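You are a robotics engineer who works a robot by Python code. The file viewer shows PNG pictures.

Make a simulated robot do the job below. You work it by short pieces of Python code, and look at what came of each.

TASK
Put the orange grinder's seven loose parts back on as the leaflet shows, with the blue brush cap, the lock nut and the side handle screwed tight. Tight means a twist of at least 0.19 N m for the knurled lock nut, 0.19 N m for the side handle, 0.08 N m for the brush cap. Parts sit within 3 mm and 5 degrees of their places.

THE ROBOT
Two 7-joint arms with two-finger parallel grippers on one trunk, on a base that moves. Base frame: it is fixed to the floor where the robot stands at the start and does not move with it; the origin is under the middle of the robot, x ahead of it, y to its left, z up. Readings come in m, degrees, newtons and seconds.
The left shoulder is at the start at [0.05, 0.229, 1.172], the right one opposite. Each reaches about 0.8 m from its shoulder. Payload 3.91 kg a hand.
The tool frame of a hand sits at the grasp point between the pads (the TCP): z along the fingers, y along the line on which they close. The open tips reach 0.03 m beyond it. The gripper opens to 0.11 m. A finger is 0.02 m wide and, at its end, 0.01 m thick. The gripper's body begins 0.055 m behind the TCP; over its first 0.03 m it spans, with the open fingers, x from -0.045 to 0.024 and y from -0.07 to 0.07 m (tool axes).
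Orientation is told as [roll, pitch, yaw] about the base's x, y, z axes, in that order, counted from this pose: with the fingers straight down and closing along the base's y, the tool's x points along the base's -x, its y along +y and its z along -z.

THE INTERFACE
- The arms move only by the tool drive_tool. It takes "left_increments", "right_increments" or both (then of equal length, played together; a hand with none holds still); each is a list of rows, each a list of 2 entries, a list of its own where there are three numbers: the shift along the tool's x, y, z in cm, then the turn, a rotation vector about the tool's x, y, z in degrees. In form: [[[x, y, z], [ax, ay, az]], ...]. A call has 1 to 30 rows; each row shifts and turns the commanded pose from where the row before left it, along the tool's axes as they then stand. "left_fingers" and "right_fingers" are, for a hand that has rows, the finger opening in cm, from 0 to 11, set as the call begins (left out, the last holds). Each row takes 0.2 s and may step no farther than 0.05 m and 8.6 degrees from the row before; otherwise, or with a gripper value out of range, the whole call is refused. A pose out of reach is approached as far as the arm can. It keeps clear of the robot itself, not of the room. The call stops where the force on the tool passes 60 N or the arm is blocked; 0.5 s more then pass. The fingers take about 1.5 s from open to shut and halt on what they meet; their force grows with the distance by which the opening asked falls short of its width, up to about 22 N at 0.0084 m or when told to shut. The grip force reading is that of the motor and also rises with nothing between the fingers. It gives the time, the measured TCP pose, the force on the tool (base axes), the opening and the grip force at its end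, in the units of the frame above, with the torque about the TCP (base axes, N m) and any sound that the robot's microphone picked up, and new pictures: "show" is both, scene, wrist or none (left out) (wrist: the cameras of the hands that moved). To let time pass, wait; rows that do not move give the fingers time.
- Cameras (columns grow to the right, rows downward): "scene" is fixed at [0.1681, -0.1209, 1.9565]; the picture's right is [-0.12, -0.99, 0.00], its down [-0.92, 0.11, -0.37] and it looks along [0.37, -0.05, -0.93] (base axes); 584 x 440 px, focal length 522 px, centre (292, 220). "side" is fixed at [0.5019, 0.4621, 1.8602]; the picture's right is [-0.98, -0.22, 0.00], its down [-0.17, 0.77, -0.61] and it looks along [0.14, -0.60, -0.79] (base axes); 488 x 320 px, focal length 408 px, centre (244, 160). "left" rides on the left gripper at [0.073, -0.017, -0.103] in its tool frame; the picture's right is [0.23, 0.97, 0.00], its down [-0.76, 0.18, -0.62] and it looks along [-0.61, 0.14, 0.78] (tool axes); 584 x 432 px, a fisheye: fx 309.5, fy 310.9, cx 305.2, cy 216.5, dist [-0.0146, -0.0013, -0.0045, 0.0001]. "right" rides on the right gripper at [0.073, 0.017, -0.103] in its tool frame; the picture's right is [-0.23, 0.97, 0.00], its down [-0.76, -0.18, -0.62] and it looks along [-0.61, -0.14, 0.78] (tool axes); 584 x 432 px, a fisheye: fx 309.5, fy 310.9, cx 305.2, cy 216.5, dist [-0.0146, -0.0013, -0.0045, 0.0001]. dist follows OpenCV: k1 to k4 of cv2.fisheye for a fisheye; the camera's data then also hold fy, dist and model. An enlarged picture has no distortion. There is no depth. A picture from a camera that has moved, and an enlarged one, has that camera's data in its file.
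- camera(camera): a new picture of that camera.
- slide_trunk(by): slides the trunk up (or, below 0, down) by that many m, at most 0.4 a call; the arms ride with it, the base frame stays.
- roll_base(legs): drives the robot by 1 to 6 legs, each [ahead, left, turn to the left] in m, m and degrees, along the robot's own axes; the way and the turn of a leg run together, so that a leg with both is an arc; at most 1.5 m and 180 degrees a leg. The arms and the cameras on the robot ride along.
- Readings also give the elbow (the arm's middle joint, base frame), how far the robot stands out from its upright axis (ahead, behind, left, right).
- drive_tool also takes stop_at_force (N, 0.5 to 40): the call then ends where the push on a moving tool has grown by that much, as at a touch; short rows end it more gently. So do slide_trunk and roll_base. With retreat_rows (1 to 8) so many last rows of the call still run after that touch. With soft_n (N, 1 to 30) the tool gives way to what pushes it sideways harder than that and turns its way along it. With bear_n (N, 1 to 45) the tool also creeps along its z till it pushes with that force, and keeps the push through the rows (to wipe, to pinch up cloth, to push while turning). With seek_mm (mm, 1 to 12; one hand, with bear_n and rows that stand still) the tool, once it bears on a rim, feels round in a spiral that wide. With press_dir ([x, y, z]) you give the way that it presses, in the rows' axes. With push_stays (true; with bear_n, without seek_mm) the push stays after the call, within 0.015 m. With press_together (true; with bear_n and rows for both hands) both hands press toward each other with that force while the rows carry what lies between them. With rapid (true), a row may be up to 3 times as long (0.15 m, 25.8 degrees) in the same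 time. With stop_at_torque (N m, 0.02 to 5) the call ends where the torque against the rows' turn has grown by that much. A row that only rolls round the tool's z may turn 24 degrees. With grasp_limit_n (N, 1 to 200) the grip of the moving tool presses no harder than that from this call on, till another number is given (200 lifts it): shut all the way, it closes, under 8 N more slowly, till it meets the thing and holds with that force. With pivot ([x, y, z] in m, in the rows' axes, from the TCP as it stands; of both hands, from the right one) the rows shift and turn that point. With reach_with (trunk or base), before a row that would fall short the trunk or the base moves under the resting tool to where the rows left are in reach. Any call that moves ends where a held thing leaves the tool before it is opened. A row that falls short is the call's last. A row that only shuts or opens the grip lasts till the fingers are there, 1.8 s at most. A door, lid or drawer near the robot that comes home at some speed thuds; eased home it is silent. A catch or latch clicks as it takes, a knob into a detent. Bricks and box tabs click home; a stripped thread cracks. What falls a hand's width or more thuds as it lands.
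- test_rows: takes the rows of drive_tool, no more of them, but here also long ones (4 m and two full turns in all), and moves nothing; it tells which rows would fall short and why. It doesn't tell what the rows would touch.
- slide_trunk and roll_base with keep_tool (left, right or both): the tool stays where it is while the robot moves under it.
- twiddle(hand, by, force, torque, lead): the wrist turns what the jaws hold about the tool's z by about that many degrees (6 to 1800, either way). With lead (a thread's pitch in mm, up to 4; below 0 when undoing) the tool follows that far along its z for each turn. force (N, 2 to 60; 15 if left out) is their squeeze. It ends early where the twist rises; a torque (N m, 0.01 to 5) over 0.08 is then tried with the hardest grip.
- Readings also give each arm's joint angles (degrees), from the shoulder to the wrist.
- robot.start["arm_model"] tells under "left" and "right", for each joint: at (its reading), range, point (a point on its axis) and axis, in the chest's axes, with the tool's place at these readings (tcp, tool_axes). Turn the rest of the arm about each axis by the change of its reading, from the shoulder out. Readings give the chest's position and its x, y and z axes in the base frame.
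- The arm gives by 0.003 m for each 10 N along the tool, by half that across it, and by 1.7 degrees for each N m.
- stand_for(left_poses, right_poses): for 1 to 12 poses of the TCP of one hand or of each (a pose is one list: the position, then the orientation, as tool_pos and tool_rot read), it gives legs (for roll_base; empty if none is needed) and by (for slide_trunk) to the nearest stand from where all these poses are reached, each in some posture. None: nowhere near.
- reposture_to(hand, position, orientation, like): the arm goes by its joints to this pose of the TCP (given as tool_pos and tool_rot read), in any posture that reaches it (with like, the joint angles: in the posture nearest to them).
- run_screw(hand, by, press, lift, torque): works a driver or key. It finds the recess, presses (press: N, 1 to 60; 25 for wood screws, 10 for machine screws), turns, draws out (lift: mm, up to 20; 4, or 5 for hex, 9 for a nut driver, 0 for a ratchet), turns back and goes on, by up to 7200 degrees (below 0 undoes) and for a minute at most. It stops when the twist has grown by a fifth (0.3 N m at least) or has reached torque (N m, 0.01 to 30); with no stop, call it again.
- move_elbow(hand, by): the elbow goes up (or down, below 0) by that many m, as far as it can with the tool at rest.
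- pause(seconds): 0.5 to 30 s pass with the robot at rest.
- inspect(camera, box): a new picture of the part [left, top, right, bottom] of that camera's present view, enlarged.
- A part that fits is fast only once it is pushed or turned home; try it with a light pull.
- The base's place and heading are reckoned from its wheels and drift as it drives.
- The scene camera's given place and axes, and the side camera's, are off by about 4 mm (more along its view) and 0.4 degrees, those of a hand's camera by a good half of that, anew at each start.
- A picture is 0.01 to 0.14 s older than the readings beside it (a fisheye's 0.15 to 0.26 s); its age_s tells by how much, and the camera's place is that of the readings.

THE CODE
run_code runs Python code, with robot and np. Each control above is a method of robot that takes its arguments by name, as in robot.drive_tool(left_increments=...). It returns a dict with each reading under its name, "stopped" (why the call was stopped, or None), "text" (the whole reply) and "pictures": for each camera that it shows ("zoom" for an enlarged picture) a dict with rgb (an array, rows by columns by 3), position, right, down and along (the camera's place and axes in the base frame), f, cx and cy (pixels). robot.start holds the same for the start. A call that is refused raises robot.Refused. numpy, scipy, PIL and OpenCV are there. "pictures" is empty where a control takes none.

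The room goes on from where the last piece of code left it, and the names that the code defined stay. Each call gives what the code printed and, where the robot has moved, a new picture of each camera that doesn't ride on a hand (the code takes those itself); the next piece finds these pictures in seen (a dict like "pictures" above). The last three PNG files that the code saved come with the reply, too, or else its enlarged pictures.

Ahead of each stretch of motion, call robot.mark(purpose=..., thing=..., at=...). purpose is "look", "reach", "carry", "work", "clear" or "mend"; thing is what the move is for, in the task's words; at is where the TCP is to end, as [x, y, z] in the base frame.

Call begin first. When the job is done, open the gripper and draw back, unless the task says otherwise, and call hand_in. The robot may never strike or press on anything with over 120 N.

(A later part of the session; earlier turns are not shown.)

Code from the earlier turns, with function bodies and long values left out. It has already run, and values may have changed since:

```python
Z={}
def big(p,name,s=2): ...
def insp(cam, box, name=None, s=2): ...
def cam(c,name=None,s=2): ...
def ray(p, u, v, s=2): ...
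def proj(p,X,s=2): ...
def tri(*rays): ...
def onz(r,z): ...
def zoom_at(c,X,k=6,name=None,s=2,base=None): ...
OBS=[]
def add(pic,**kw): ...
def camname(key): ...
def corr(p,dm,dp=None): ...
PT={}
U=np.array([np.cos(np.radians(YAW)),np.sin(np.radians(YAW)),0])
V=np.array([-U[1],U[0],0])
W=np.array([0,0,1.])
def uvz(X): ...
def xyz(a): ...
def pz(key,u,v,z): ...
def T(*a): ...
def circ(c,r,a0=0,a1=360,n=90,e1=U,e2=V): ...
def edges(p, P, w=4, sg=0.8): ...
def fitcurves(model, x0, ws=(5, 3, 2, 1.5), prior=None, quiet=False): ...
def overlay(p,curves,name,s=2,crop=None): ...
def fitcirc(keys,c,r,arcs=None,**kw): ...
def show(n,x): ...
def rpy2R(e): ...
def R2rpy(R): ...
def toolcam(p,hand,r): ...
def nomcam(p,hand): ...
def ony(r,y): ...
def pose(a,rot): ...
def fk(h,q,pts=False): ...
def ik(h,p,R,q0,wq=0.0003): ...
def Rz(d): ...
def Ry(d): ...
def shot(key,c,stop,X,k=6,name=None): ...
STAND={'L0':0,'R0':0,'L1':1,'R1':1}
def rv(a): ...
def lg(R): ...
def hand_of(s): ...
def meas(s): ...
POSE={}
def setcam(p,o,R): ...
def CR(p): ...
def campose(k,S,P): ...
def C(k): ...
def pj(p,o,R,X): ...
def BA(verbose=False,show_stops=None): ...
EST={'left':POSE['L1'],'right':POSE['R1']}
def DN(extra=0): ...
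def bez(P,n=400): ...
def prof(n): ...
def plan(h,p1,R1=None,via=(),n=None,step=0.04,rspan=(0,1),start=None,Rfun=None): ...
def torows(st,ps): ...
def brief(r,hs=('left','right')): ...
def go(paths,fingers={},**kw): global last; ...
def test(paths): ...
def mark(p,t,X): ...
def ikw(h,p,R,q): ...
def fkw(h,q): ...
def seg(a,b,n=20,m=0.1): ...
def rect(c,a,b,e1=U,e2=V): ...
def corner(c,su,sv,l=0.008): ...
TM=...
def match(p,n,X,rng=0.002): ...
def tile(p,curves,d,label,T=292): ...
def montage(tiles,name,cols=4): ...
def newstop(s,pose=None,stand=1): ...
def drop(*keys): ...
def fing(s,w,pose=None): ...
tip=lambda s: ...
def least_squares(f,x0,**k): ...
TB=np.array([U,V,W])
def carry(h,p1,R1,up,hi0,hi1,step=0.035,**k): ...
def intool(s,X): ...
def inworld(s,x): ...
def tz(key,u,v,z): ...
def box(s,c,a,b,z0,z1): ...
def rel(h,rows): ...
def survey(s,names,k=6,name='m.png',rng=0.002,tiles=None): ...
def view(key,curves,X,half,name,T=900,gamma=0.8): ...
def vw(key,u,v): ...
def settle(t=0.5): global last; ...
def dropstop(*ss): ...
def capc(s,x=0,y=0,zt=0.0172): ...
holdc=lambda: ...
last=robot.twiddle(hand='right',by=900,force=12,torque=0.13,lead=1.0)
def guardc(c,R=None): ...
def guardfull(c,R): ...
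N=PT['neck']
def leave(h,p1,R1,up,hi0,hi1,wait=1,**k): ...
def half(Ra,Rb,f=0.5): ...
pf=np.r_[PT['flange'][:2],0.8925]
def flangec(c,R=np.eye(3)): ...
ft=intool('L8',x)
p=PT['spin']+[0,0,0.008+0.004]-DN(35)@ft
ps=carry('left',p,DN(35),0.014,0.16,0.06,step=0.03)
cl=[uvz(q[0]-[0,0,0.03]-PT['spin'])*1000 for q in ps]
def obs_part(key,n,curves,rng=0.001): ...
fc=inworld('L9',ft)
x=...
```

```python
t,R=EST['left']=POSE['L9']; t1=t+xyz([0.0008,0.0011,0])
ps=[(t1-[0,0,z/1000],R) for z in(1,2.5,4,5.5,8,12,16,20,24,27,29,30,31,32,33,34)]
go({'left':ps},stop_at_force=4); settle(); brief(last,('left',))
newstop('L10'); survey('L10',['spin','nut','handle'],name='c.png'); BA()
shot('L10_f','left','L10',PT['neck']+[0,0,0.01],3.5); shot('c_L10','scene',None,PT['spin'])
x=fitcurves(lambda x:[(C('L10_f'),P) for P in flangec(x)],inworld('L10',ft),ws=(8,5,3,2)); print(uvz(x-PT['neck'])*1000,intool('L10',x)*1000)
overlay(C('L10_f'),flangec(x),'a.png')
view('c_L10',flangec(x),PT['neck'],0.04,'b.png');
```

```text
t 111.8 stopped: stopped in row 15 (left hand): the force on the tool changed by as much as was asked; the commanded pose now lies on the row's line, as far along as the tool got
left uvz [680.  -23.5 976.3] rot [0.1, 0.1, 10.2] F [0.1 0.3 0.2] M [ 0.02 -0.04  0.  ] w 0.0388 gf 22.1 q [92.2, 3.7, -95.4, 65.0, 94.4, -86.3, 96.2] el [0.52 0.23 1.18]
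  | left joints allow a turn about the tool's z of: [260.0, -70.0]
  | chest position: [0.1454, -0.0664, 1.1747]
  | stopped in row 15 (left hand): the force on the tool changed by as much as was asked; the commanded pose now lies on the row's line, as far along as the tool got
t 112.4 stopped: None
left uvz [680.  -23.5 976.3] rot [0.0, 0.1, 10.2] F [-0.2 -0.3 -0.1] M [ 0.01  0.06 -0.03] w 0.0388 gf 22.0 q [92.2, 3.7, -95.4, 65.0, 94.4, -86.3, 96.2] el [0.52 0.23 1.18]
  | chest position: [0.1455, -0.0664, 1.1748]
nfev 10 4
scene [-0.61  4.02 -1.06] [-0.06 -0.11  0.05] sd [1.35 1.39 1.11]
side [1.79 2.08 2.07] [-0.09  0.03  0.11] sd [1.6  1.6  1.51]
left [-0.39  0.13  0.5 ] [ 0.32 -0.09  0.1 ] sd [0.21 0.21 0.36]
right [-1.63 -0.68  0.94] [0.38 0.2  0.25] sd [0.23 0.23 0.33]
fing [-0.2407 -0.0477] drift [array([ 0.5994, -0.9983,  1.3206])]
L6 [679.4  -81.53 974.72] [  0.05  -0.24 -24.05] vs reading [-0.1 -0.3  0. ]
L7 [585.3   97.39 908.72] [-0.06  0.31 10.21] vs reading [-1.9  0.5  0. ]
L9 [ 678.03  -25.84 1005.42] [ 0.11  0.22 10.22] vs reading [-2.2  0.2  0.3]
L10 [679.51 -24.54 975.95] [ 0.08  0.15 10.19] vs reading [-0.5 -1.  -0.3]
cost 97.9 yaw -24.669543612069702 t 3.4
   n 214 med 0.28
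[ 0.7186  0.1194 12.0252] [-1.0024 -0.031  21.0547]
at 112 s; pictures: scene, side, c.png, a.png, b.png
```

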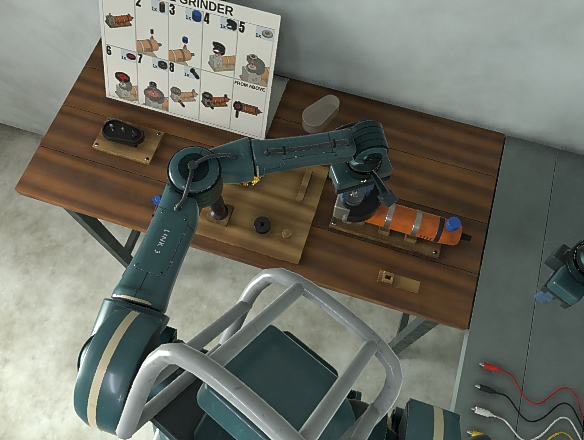

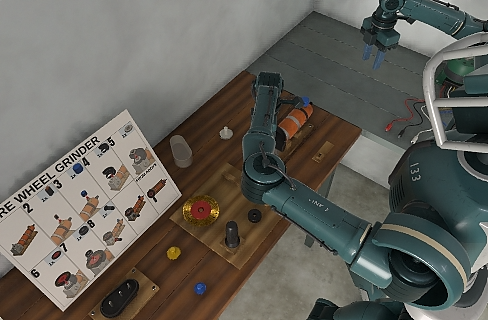

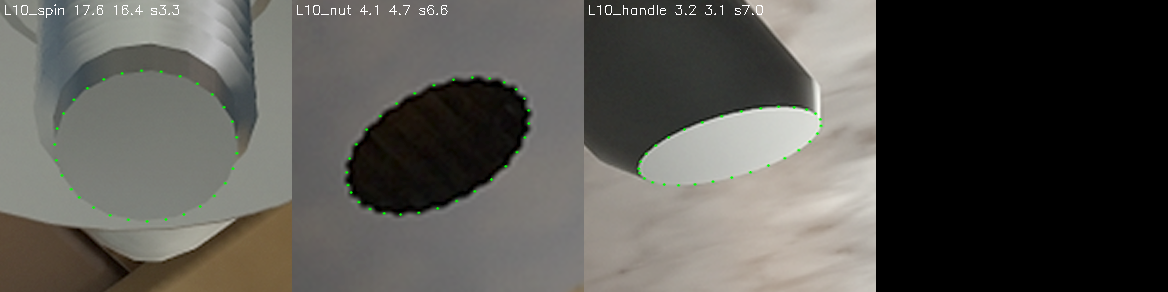

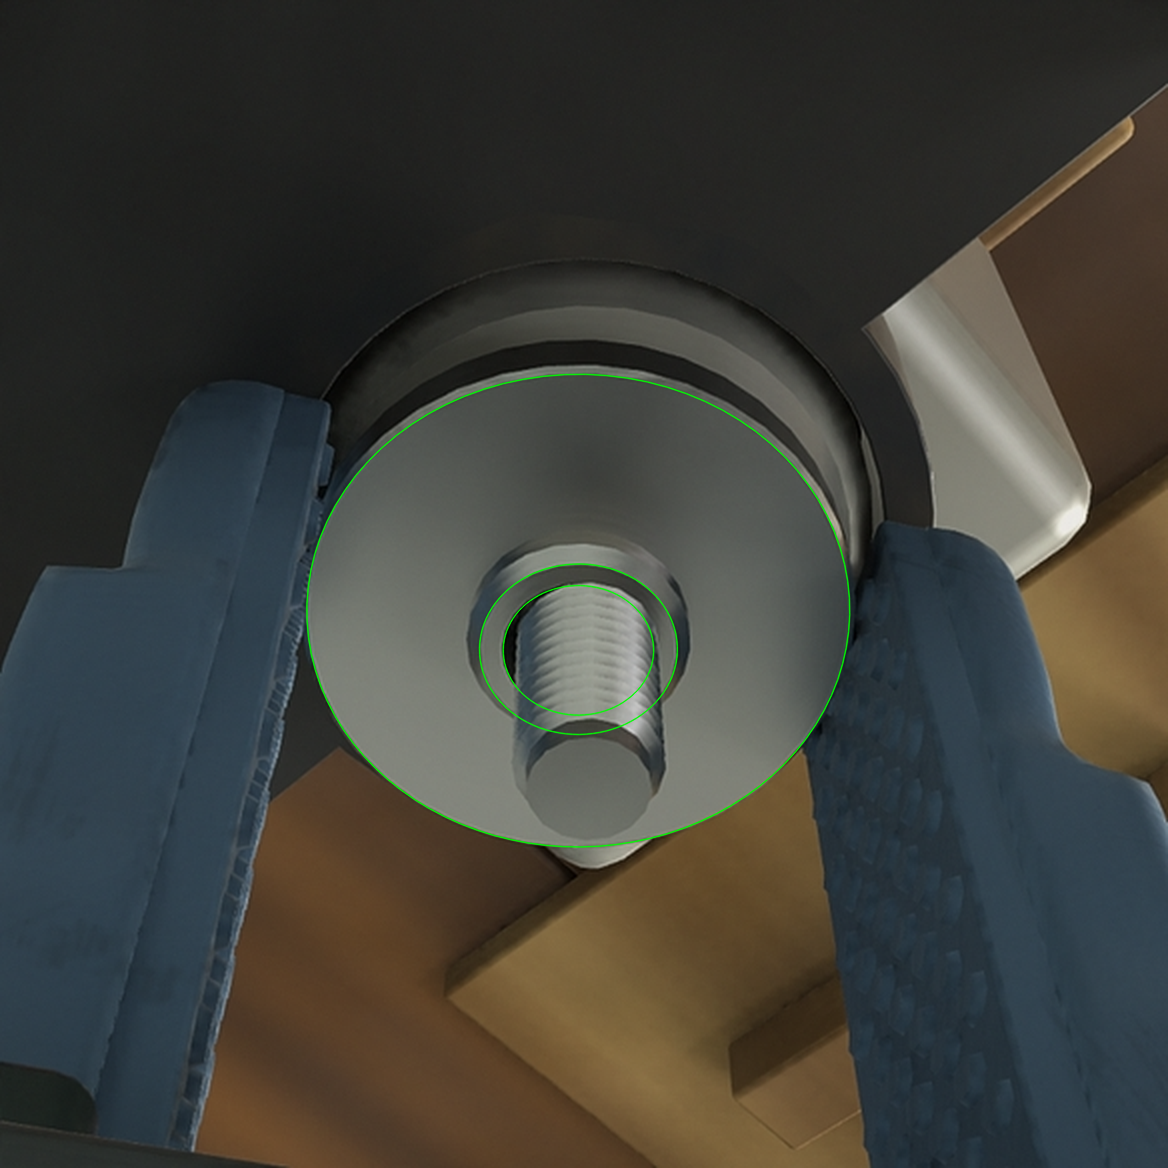

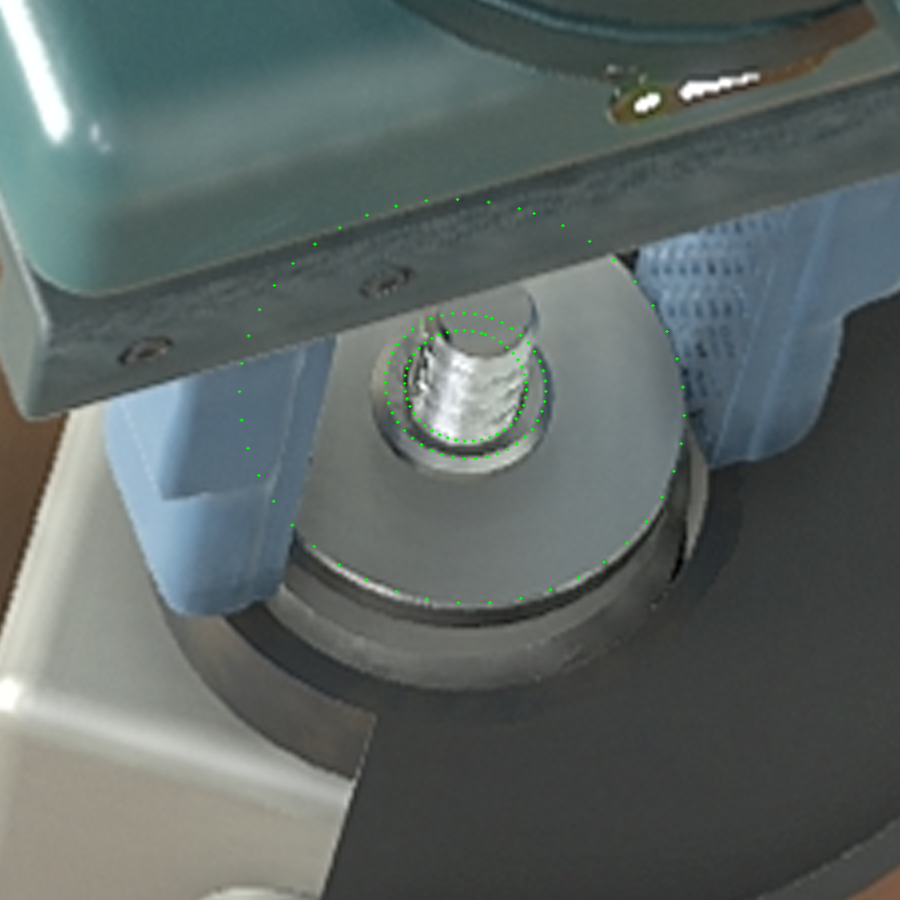

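```python
Wc=PT['wheel']; print(uvz(Wc))
shot('s_wh','side',None,Wc)
cs=[circ(Wc-[0,0,0.001],0.050),circ(Wc-[0,0,0.010],0.050),circ(Wc,0.00855),circ(Wc-[0,0,0.010],0.00855)]
montage([view(k,cs,Wc,0.06,None,600) for k in('c_wheel','s_p','l0_wheel')]+[view('L4_wheel' if False else 'L3_wheel',cs,Wc,0.02,None,600)],'a.png',2)
view('L3_f',cs,Wc-V*0.03,0.05,'b.png');
print('leaflet',[(uvz(pz('c_wheel',*q,0.85))*1000).round(0) for q in[(822,82),(522,0)]])
print('leaflet top',uvz(T(('l1',567*2,46*2),('l2',192*2,6*2))[0]))
```

```text
[0.7093 0.2376 0.8824]
leaflet [array([801., 223., 850.]), array([801., 288., 850.])]
leaflet top [0.9475 0.2236 1.1168]
at 112 s; pictures: a.png, b.png
```

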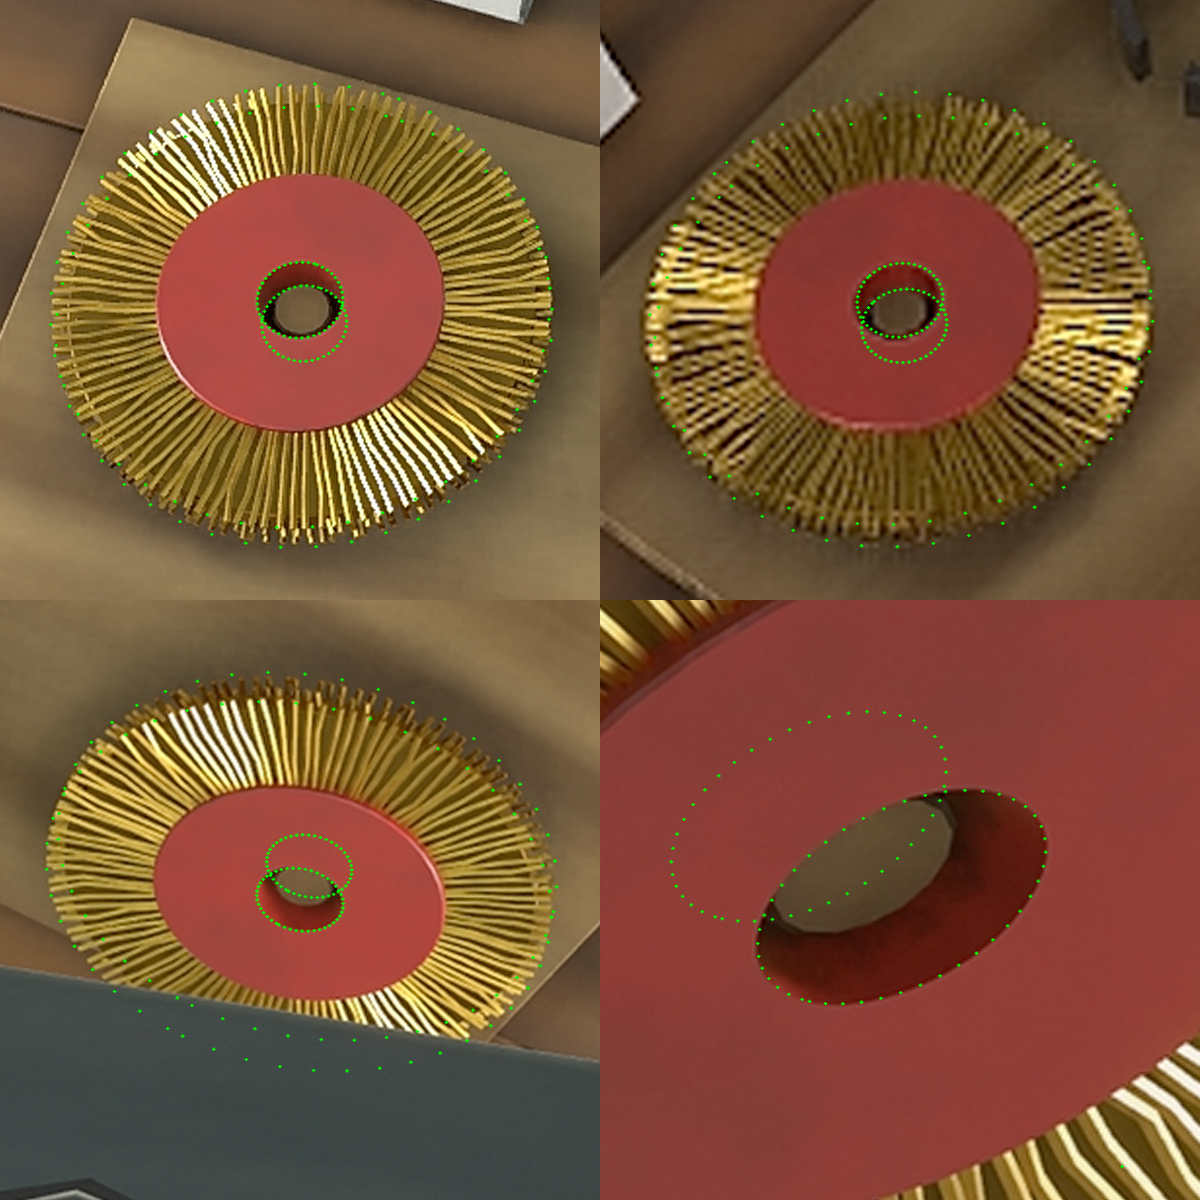

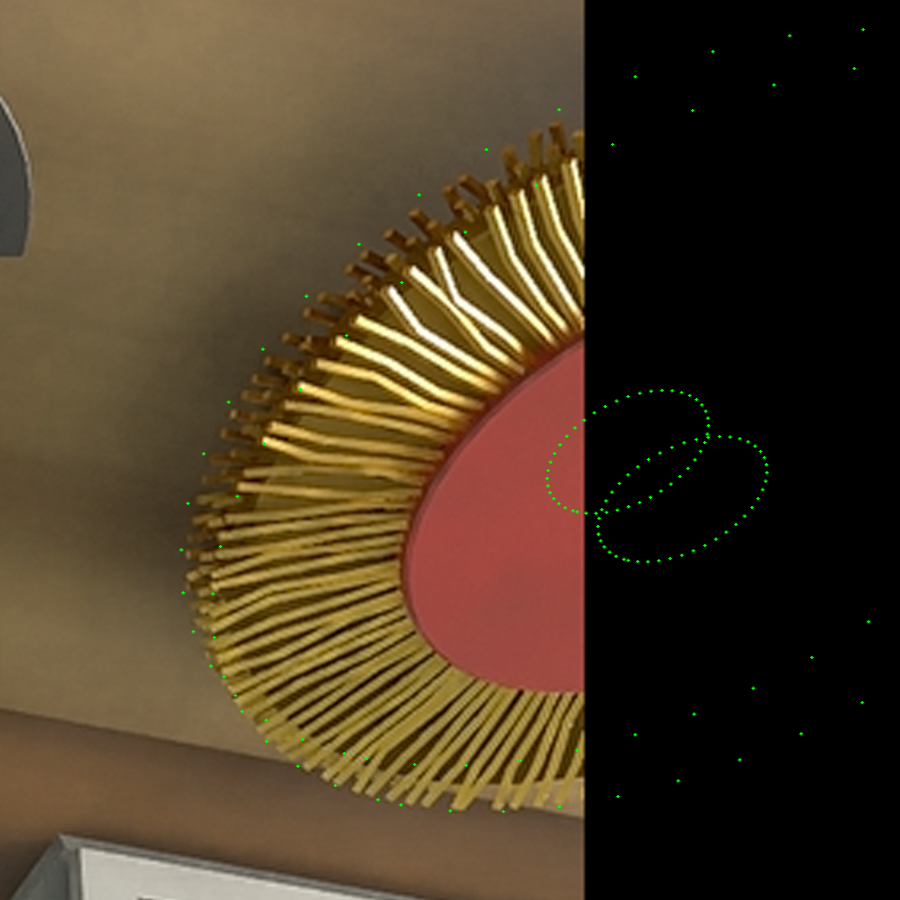

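```python
EST['left']=POSE['L10']
mark('clear','inner flange',EST['left'][0]+[0,0,0.034])
go({'left':rel('left',[(0,0,0),(0,0,-2),(0,0,-8),(0,0,-12),(0,0,-12)])},{'left':5.2})
pw=PT['wheel']+V*0.0115+[0,0,0.030-0.010]
p=pw+[0,0,0.018]; s=EST['left'][0]
mark('reach','wire wheel',pw)
go({'left':plan('left',p,DN(90),via=[s+[0,0,0.02],p+[0,0,0.11],p+[0,0,0.05]],rspan=(0.05,0.9))},{'left':11}); settle()
newstop('L11'); big(Z['L11'],'a.png'); survey('L11',['wheel','nut','handle','screw3','screw1','spin'],name='c.png'); BA()
print('wheel in tool',intool('L11',PT['wheel'])*1000)
shot('c_L11','scene',None,N+[0,0,0.01])
view('c_L11',guardfull(PT['neck'],np.eye(3))+flangec(PT['neck']+[0,0,0.012]),PT['neck'],0.07,'b.png');
```

```text
t 114.0 stopped: None
left uvz [ 680.   -22.2 1009.5] rot [0.1, 0.1, 10.2] F [-0.1 -0.4  0.5] M [-0.03  0.01  0.  ] w 0.0519 gf 0.0 q [95.0, 4.2, -93.1, 65.4, 95.8, -89.8, 96.3] el [0.52 0.23 1.2 ]
  | left joints allow a turn about the tool's z of: [260.0, -70.0]
  | chest position: [0.1454, -0.0664, 1.1748]
t 116.6 stopped: None
left uvz [710.8 251.  919.8] rot [0.0, 0.1, 65.4] F [-0.8 -0.4  0.1] M [-0.01 -0.   -0.01] w 0.1094 gf 0.1 q [88.4, 39.9, -99.2, 76.1, 91.4, -79.6, 126.5] el [0.46 0.41 1.17]
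  | left joints allow a turn about the tool's z of: [290.0, -40.0]
  | chest position: [0.1455, -0.0664, 1.1743]
nfev 13 2
scene [-0.71  3.91 -1.13] [-0.07 -0.1   0.06] sd [1.32 1.37 1.02]
side [1.48 2.28 1.85] [-0.08  0.04  0.1 ] sd [1.56 1.57 1.4 ]
left [-0.34  0.19  0.53] [ 0.34 -0.1   0.09] sd [0.19 0.2  0.35]
right [-1.61 -0.67  0.95] [0.38 0.19 0.26] sd [0.23 0.23 0.32]
fing [-0.2412 -0.0526] drift [array([ 0.5948, -0.9145,  1.3143])]
L7 [585.36  97.32 908.61] [-0.05  0.3  10.2 ] vs reading [-1.8  0.4 -0.1]
L9 [ 678.1   -25.88 1005.32] [ 0.1   0.23 10.21] vs reading [-2.1  0.2  0.2]
L10 [679.6  -24.63 975.84] [ 0.08  0.16 10.19] vs reading [-0.4 -1.1 -0.5]
L11 [709.43 251.66 920.49] [-0.03  0.2  65.32] vs reading [-1.4  0.7  0.7]
res s_p b1 [ 0.5 -2.5]
cost 102.3 yaw -24.681439893937068 t 4.9
wheel in tool [13.8642 -0.1246 38.4621]
at 117 s; pictures: scene, side, a.png, c.png, b.png
```

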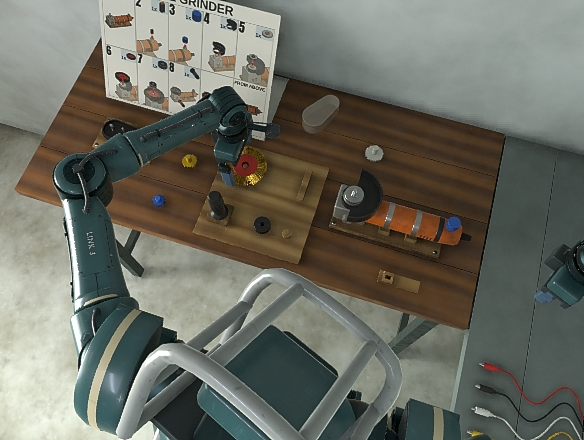

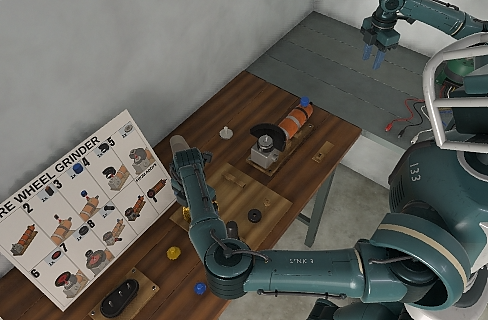

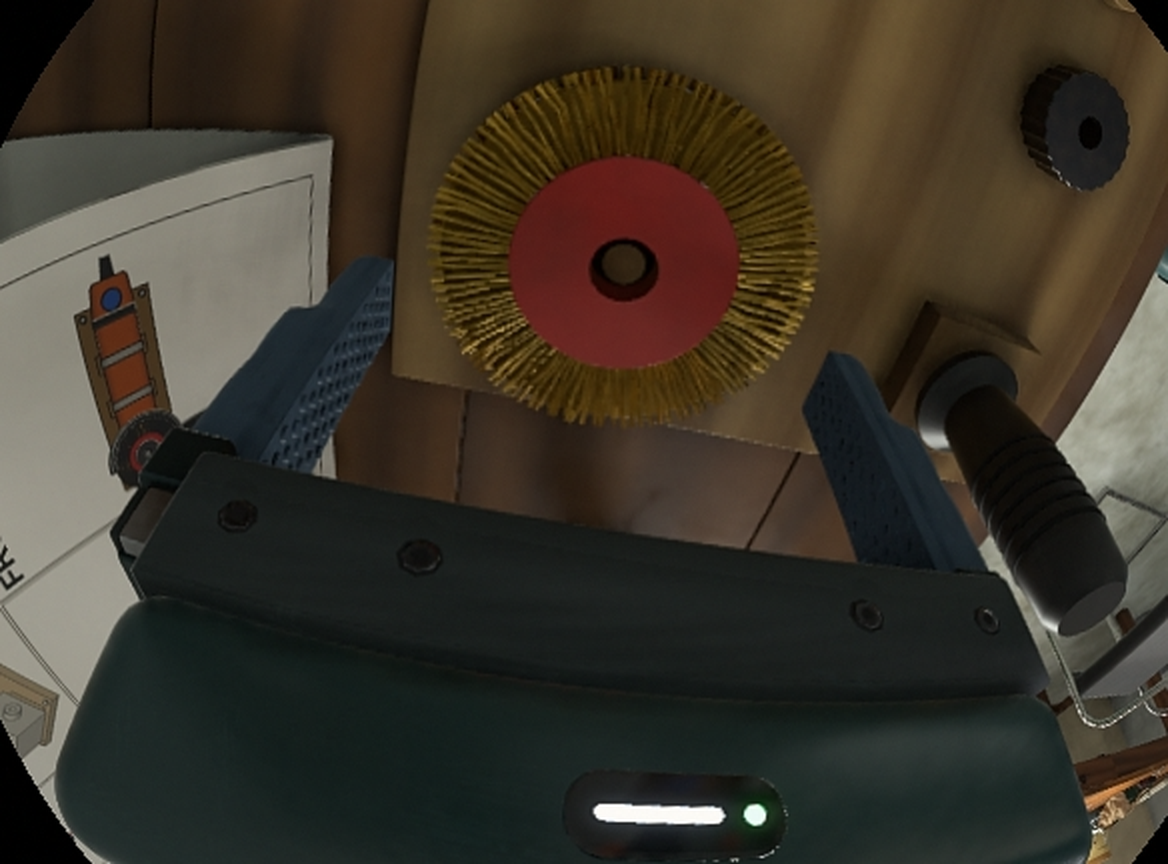

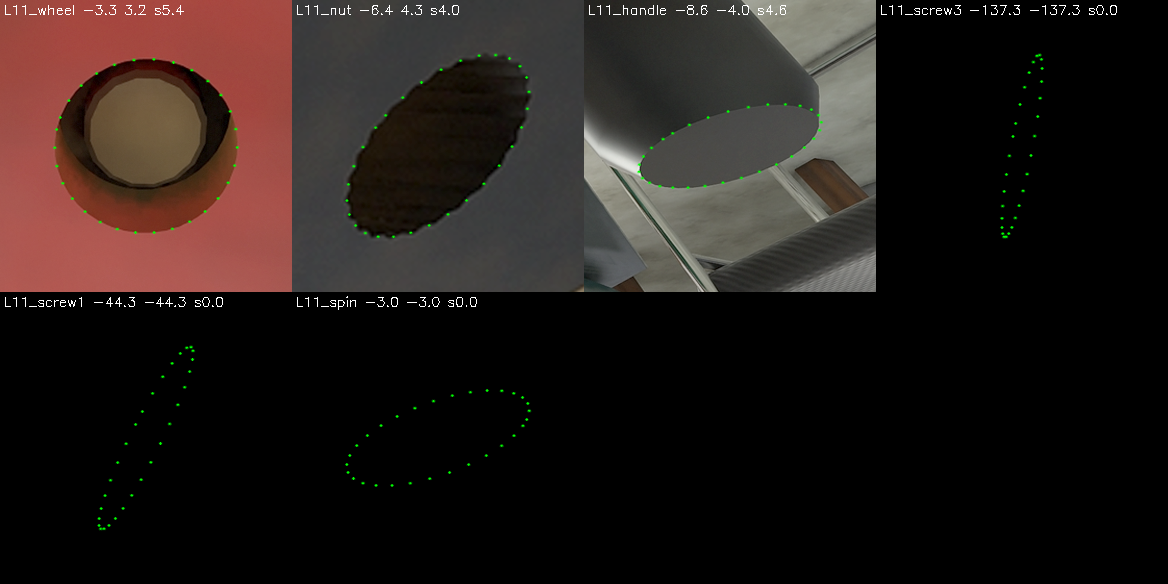

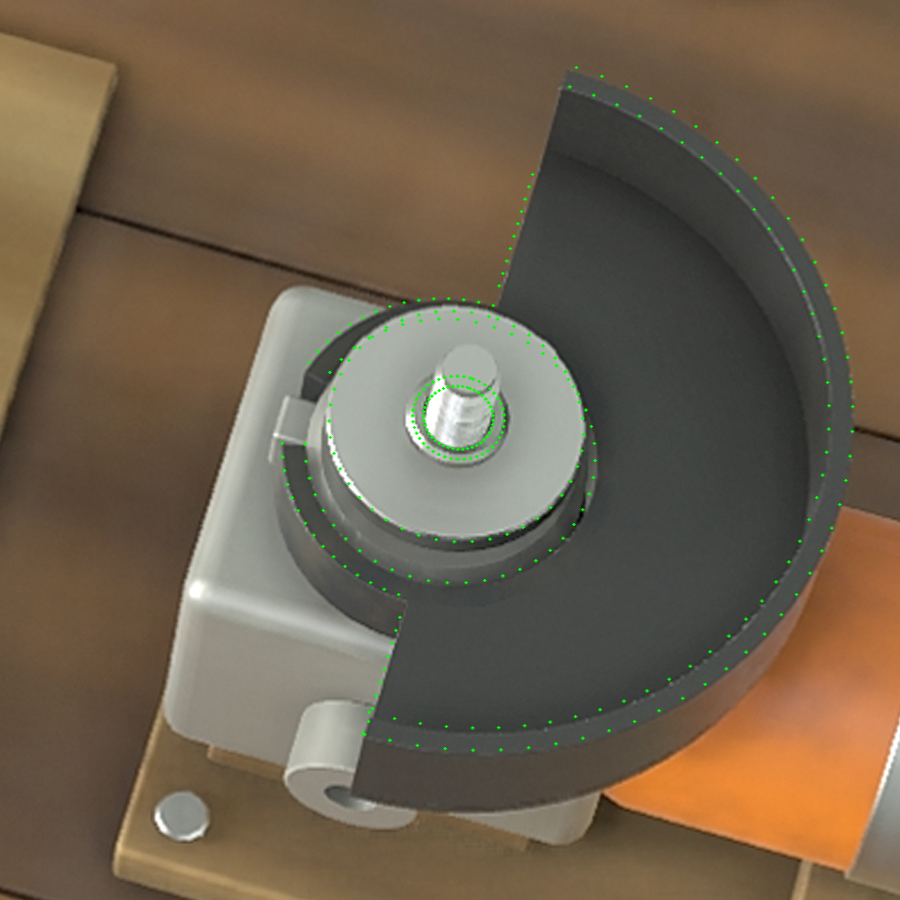

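```python
EST['left']=(POSE['L11'][0],DN(90))
pw=PT['wheel']+V*0.0119+[0,0,0.030-0.0105]
go({'left':plan('left',pw,DN(90),n=4)})
go({'left':rel('left',[(0,0,0)])},{'left':0}); settle()
newstop('L12',EST['left']); survey('L12',['nut','handle'],name='c.png'); dropstop('L10','R2'); BA()
shot('L12_f','left','L12',PT['wheel'],2.0)
def wheelc(c,R=np.eye(3)):
    e1,e2,e3=R@U,R@V,R@W
    return [circ(c,.00855,e1=e1,e2=e2),circ(c,.0287,e1=e1,e2=e2)]
x=fitcurves(lambda x:[(C('L12_f'),P) for P in wheelc(x)],PT['wheel'],ws=(8,5,3,2)); print(uvz(x-PT['wheel'])*1000,intool('L12',x)*1000)
overlay(C('L12_f'),wheelc(x)+fing('L12',last['left_gripper_width']),'a.png')
```

```text
t 118.1 stopped: None
left uvz [710.4 249.  901.9] rot [0.0, 0.2, 65.3] F [-0.6  0.6  0.6] M [-0.02  0.02  0.01] w 0.1094 gf 0.0 q [86.3, 39.0, -99.4, 75.2, 90.3, -77.8, 126.5] el [0.46 0.41 1.15]
  | left joints allow a turn about the tool's z of: [290.0, -40.0]
  | chest position: [0.1455, -0.0664, 1.1743]
t 119.2 stopped: None
left uvz [710.5 248.9 901.9] rot [0.0, 0.2, 65.3] F [ 0.4  1.2 -0.3] M [-0.01 -0.    0.  ] w 0.0986 gf 22.1 q [86.3, 39.0, -99.4, 75.2, 90.3, -77.8, 126.5] el [0.46 0.41 1.15]
  | left joints allow a turn about the tool's z of: [290.0, -40.0]
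  | chest position: [0.1455, -0.0664, 1.1743]
nfev 10 2
scene [-0.56  3.74 -1.37] [-0.08 -0.1   0.05] sd [1.32 1.4  0.96]
side [1.33 2.28 1.57] [-0.08  0.04  0.11] sd [1.57 1.57 1.36]
left [-0.35  0.19  0.54] [ 0.34 -0.1   0.09] sd [0.19 0.21 0.35]
right [-1.47 -0.81  0.84] [0.32 0.14 0.24] sd [0.24 0.24 0.32]
fing [-0.2412 -0.0384] drift [array([ 0.3646, -0.8737,  1.307 ])]
L7 [585.49  97.28 908.47] [-0.05  0.31 10.2 ] vs reading [-1.7  0.4 -0.2]
L9 [ 678.29  -25.93 1005.2 ] [ 0.1   0.25 10.21] vs reading [-1.9  0.1  0.1]
L11 [709.61 251.69 920.27] [-0.03  0.23 65.31] vs reading [-1.2  0.8  0.5]
L12 [710.11 248.69 901.72] [-0.08  0.22 65.27] vs reading [-0.4 -0.2 -0.2]
cost 86.7 yaw -24.695637212191613 t 3.9
   n 175 med 0.24
[ 0.5444 -0.3769  0.456 ] [11.3221 -0.1703 19.4208]
at 120 s; pictures: scene, side, c.png, a.png
```

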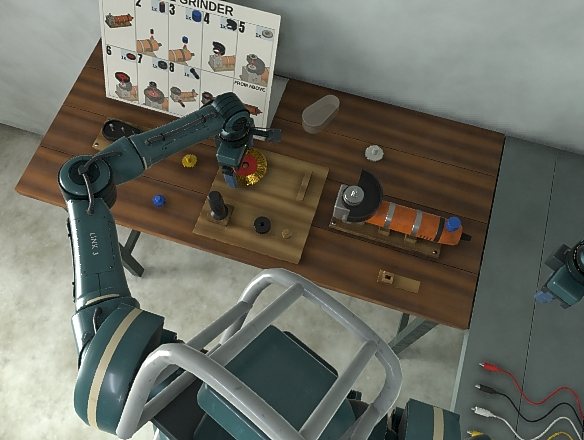

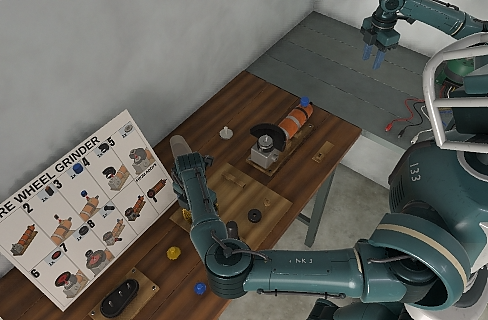

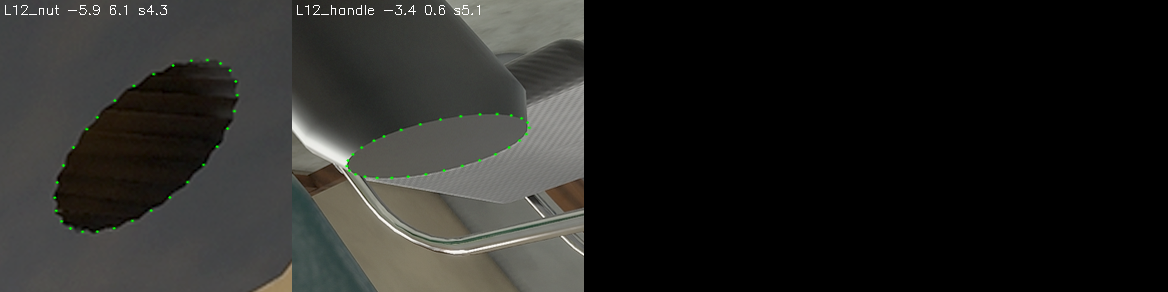

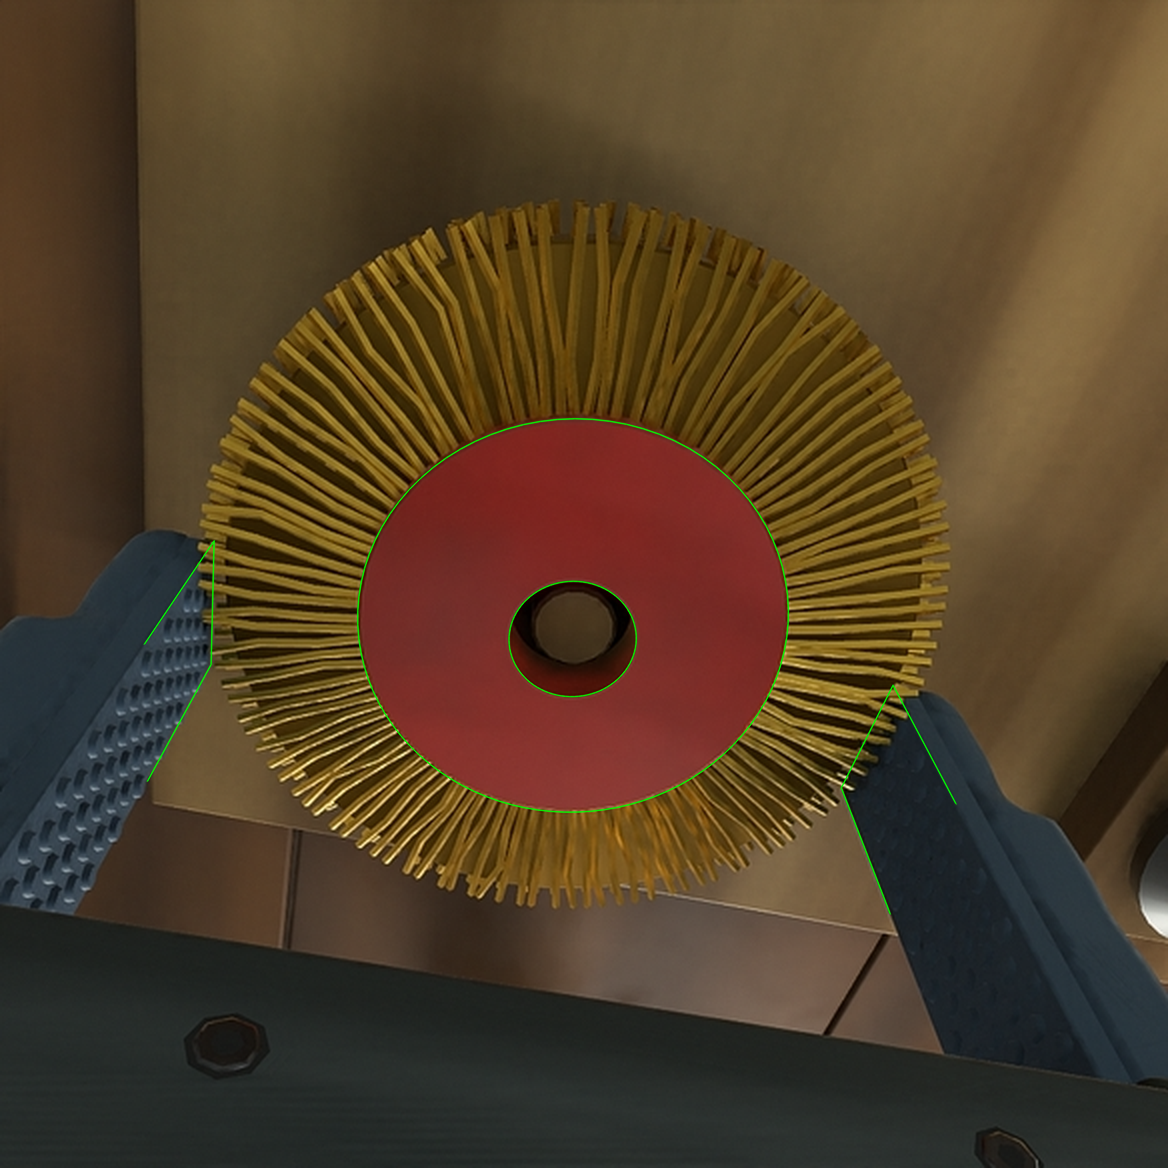

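```python
wt=intool('L12',x)
EST['left']=((POSE['L12'][0]+EST['left'][0])/2,DN(90))
p=PT['spin']+[0,0,0.010+0.004]-DN(90.3)@wt
mark('carry','wire wheel',p-[0,0,0.025])
go({'left':rel('left',[(0,0,-2),(0,0,-3)])}); settle()
newstop('L13',EST['left']); STAND.pop('L13'); shot('L13_f','left','L13',PT['wheel'],2.0)
x=fitcurves(lambda x:[(C('L13_f'),P) for P in wheelc(x[:3],rv([x[3]*20,0,0]@TB))],[*inworld('L13',wt),0],ws=(8,5,3,2)); print(intool('L13',x[:3])*1000,np.degrees(x[3]*20))
if np.linalg.norm(intool('L13',x[:3])-wt)<0.001 and abs(np.degrees(x[3]*20))<1.5 and last['left_gripper_width']>0.097:
    ps=carry('left',p,DN(90.3),0.012,0.15,0.06,step=0.028)
    print([(uvz(q[0]+q[1]@wt-[0,0,0.01]-PT['spin'])*1000).round(0).tolist() for q in ps])
    go({'left':ps}); settle()
    newstop('L14'); big(Z['L14'],'b.png'); survey('L14',['nut','spin','screw2'],name='c.png')
    shot('L14_f','left','L14',PT['spin']+[0,0,0.005],1.8); shot('c_L14','scene',None,PT['spin'])
    overlay(C('L14_f'),wheelc(inworld('L14',wt))+TM['spin'](PT['spin'])+guardc(PT['neck'])[:2],'a.png')
else: overlay(C('L13_f'),wheelc(x[:3]),'a.png')
```

```text
t 120.6 stopped: None
left uvz [709.6 248.  905.6] rot [0.0, 0.2, 65.3] F [-0.3 -0.7 -2. ] M [ 0.02  0.01 -0.01] w 0.0986 gf 21.3 q [86.7, 39.1, -99.1, 75.4, 90.4, -78.3, 126.7] el [0.46 0.41 1.16]
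  | left joints allow a turn about the tool's z of: [290.0, -40.0]
  | chest position: [0.1456, -0.0665, 1.1743]
   n 179 med 0.22
[11.3526 -0.1819 19.3821] 0.2589666973596198
[[30.0, 262.0, -94.0], [30.0, 262.0, -90.0], [30.0, 262.0, -83.0], [30.0, 262.0, -78.0], [30.0, 262.0, -63.0], [30.0, 258.0, -40.0], [29.0, 248.0, -15.0], [27.0, 230.0, 5.0], [24.0, 208.0, 20.0], [21.0, 183.0, 30.0], [18.0, 157.0, 38.0], [15.0, 131.0, 42.0], [12.0, 104.0, 45.0], [9.0, 77.0, 45.0], [6.0, 50.0, 42.0], [3.0, 24.0, 36.0], [1.0, 5.0, 23.0], [0.0, 0.0, 9.0], [0.0, 0.0, 4.0]]
t 125.2 stopped: None
left uvz [ 679.4  -14.5 1004.5] rot [0.1, 0.2, 65.3] F [-0.3 -0.3 -2.1] M [ 0.03 -0.02  0.02] w 0.0986 gf 21.6 q [95.3, 6.0, -94.8, 67.6, 96.5, -88.0, 151.5] el [0.52 0.24 1.2 ]
  | left joints allow a turn about the tool's z of: [320.0, -20.0]
  | chest position: [0.1429, -0.0659, 1.1753]
at 126 s; pictures: scene, side, b.png, c.png, a.png
```

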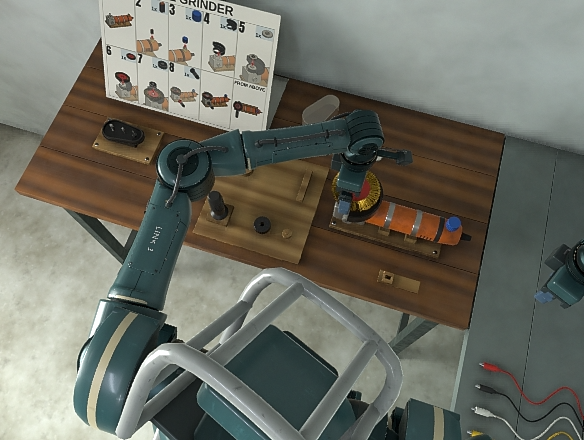

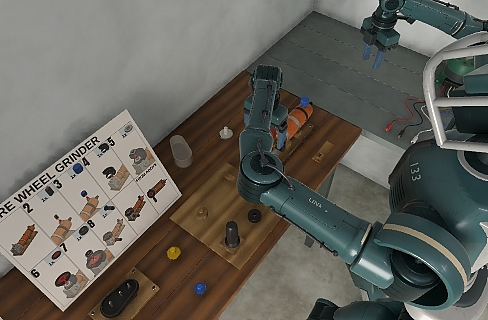

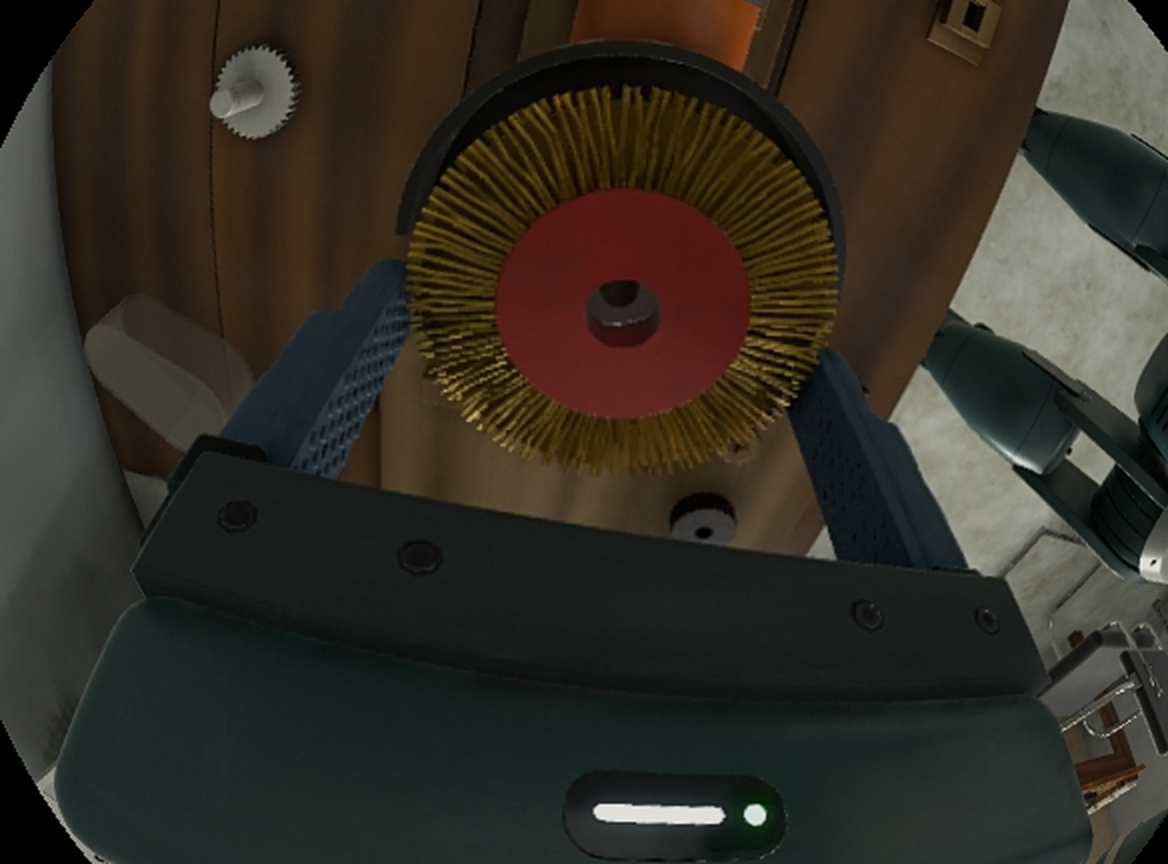

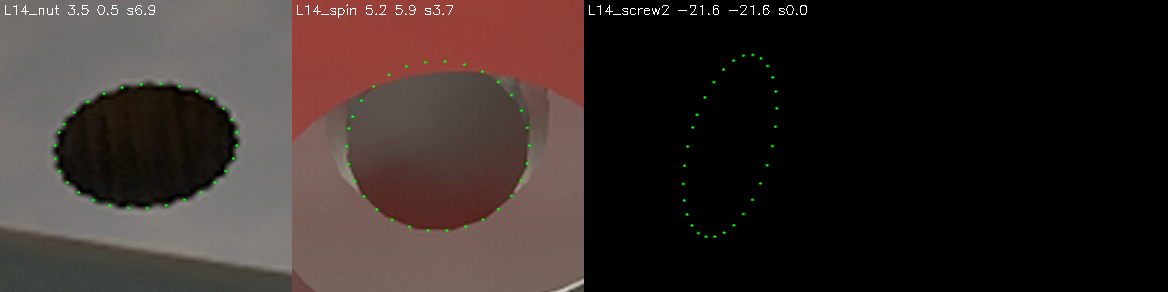

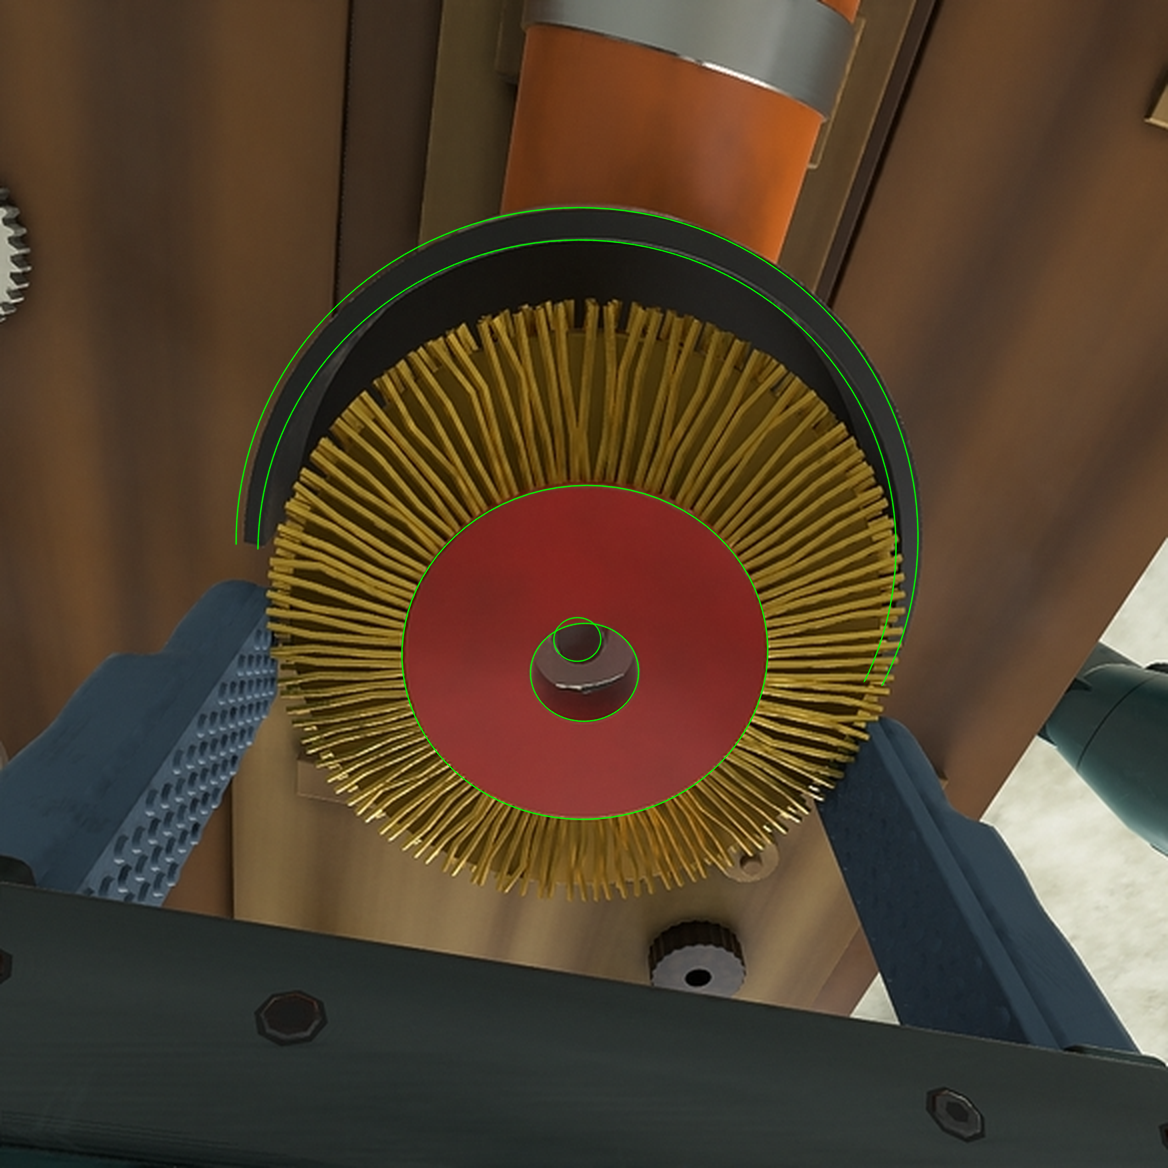

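```python
survey('L14',['sb1','sb2'],name='c.png'); BA()
x=fitcurves(lambda x:[(C('L14_f'),P) for P in wheelc(x[:3],rv([x[3]*20,0,0]@TB))],[*inworld('L14',wt),0],ws=(5,3,2)); print(intool('L14',x[:3])*1000,np.degrees(x[3]*20))
wc=x[:3]; print('wheel - spindle',uvz(wc-PT['spin'])*1000)
print('pad edges',[(uvz(f[1]-PT['spin'])*1000).round(1) for f in fing('L14',0.0986)])
print('guard far end',uvz(pz('L14_f',242,542,PT['neck'][2]+0.0213)-PT['spin'])*1000)
print('guard ends scene',[uvz(pz('c_L11',*vw('c_L11',*q),PT['neck'][2]+0.0213)-PT['spin'])*1000 for q in[(567,70),(364,736)]])
shot('s_L14','side',None,PT['spin'])
montage([view(k,wheelc(wc)+fing('L14',0.0986),PT['spin'],0.07,None,600) for k in('c_L14','s_L14')],'a.png',2)
```

```text
nfev 9 2
scene [-0.73  3.66 -1.22] [-0.08 -0.09  0.05] sd [1.28 1.3  0.96]
side [0.98 2.57 1.62] [-0.07  0.06  0.09] sd [1.5  1.57 1.35]
left [-0.27  0.21  0.5 ] [ 0.35 -0.13  0.08] sd [0.17 0.17 0.34]
right [-1.49 -0.78  0.78] [0.33 0.15 0.24] sd [0.24 0.24 0.32]
fing [-0.2372 -0.0216] drift [array([ 0.4054, -0.7394,  1.2605])]
L9 [ 678.23  -26.07 1005.2 ] [ 0.1   0.25 10.21] vs reading [-2.  -0.   0.1]
L11 [709.6  251.53 920.19] [-0.02  0.23 65.31] vs reading [-1.3  0.6  0.4]
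L12 [710.1  248.55 901.65] [-0.08  0.23 65.27] vs reading [-0.4 -0.3 -0.3]
L14 [ 679.19  -14.1  1005.28] [-0.11  0.12 65.28] vs reading [-0.3 -0.   0.4]
res s_p b1 [ 0.5 -2.6]
cost 90.0 yaw -24.7050565423625 t 4.0
   n 176 med 0.25
[11.4428 -0.1587 19.2589] 0.23354619138385088
wheel - spindle [-0.3397 -1.182  13.5989]
pad edges [array([-50.6,   0.5,   2.8]), array([49.6,  0.4,  3. ])]
guard far end [58.9577 -1.0629 -8.6001]
guard ends scene [array([58.2055, -0.8693, -8.6001]), array([-59.4754,  -0.3682,  -8.6001])]
at 126 s; pictures: c.png, a.png
```

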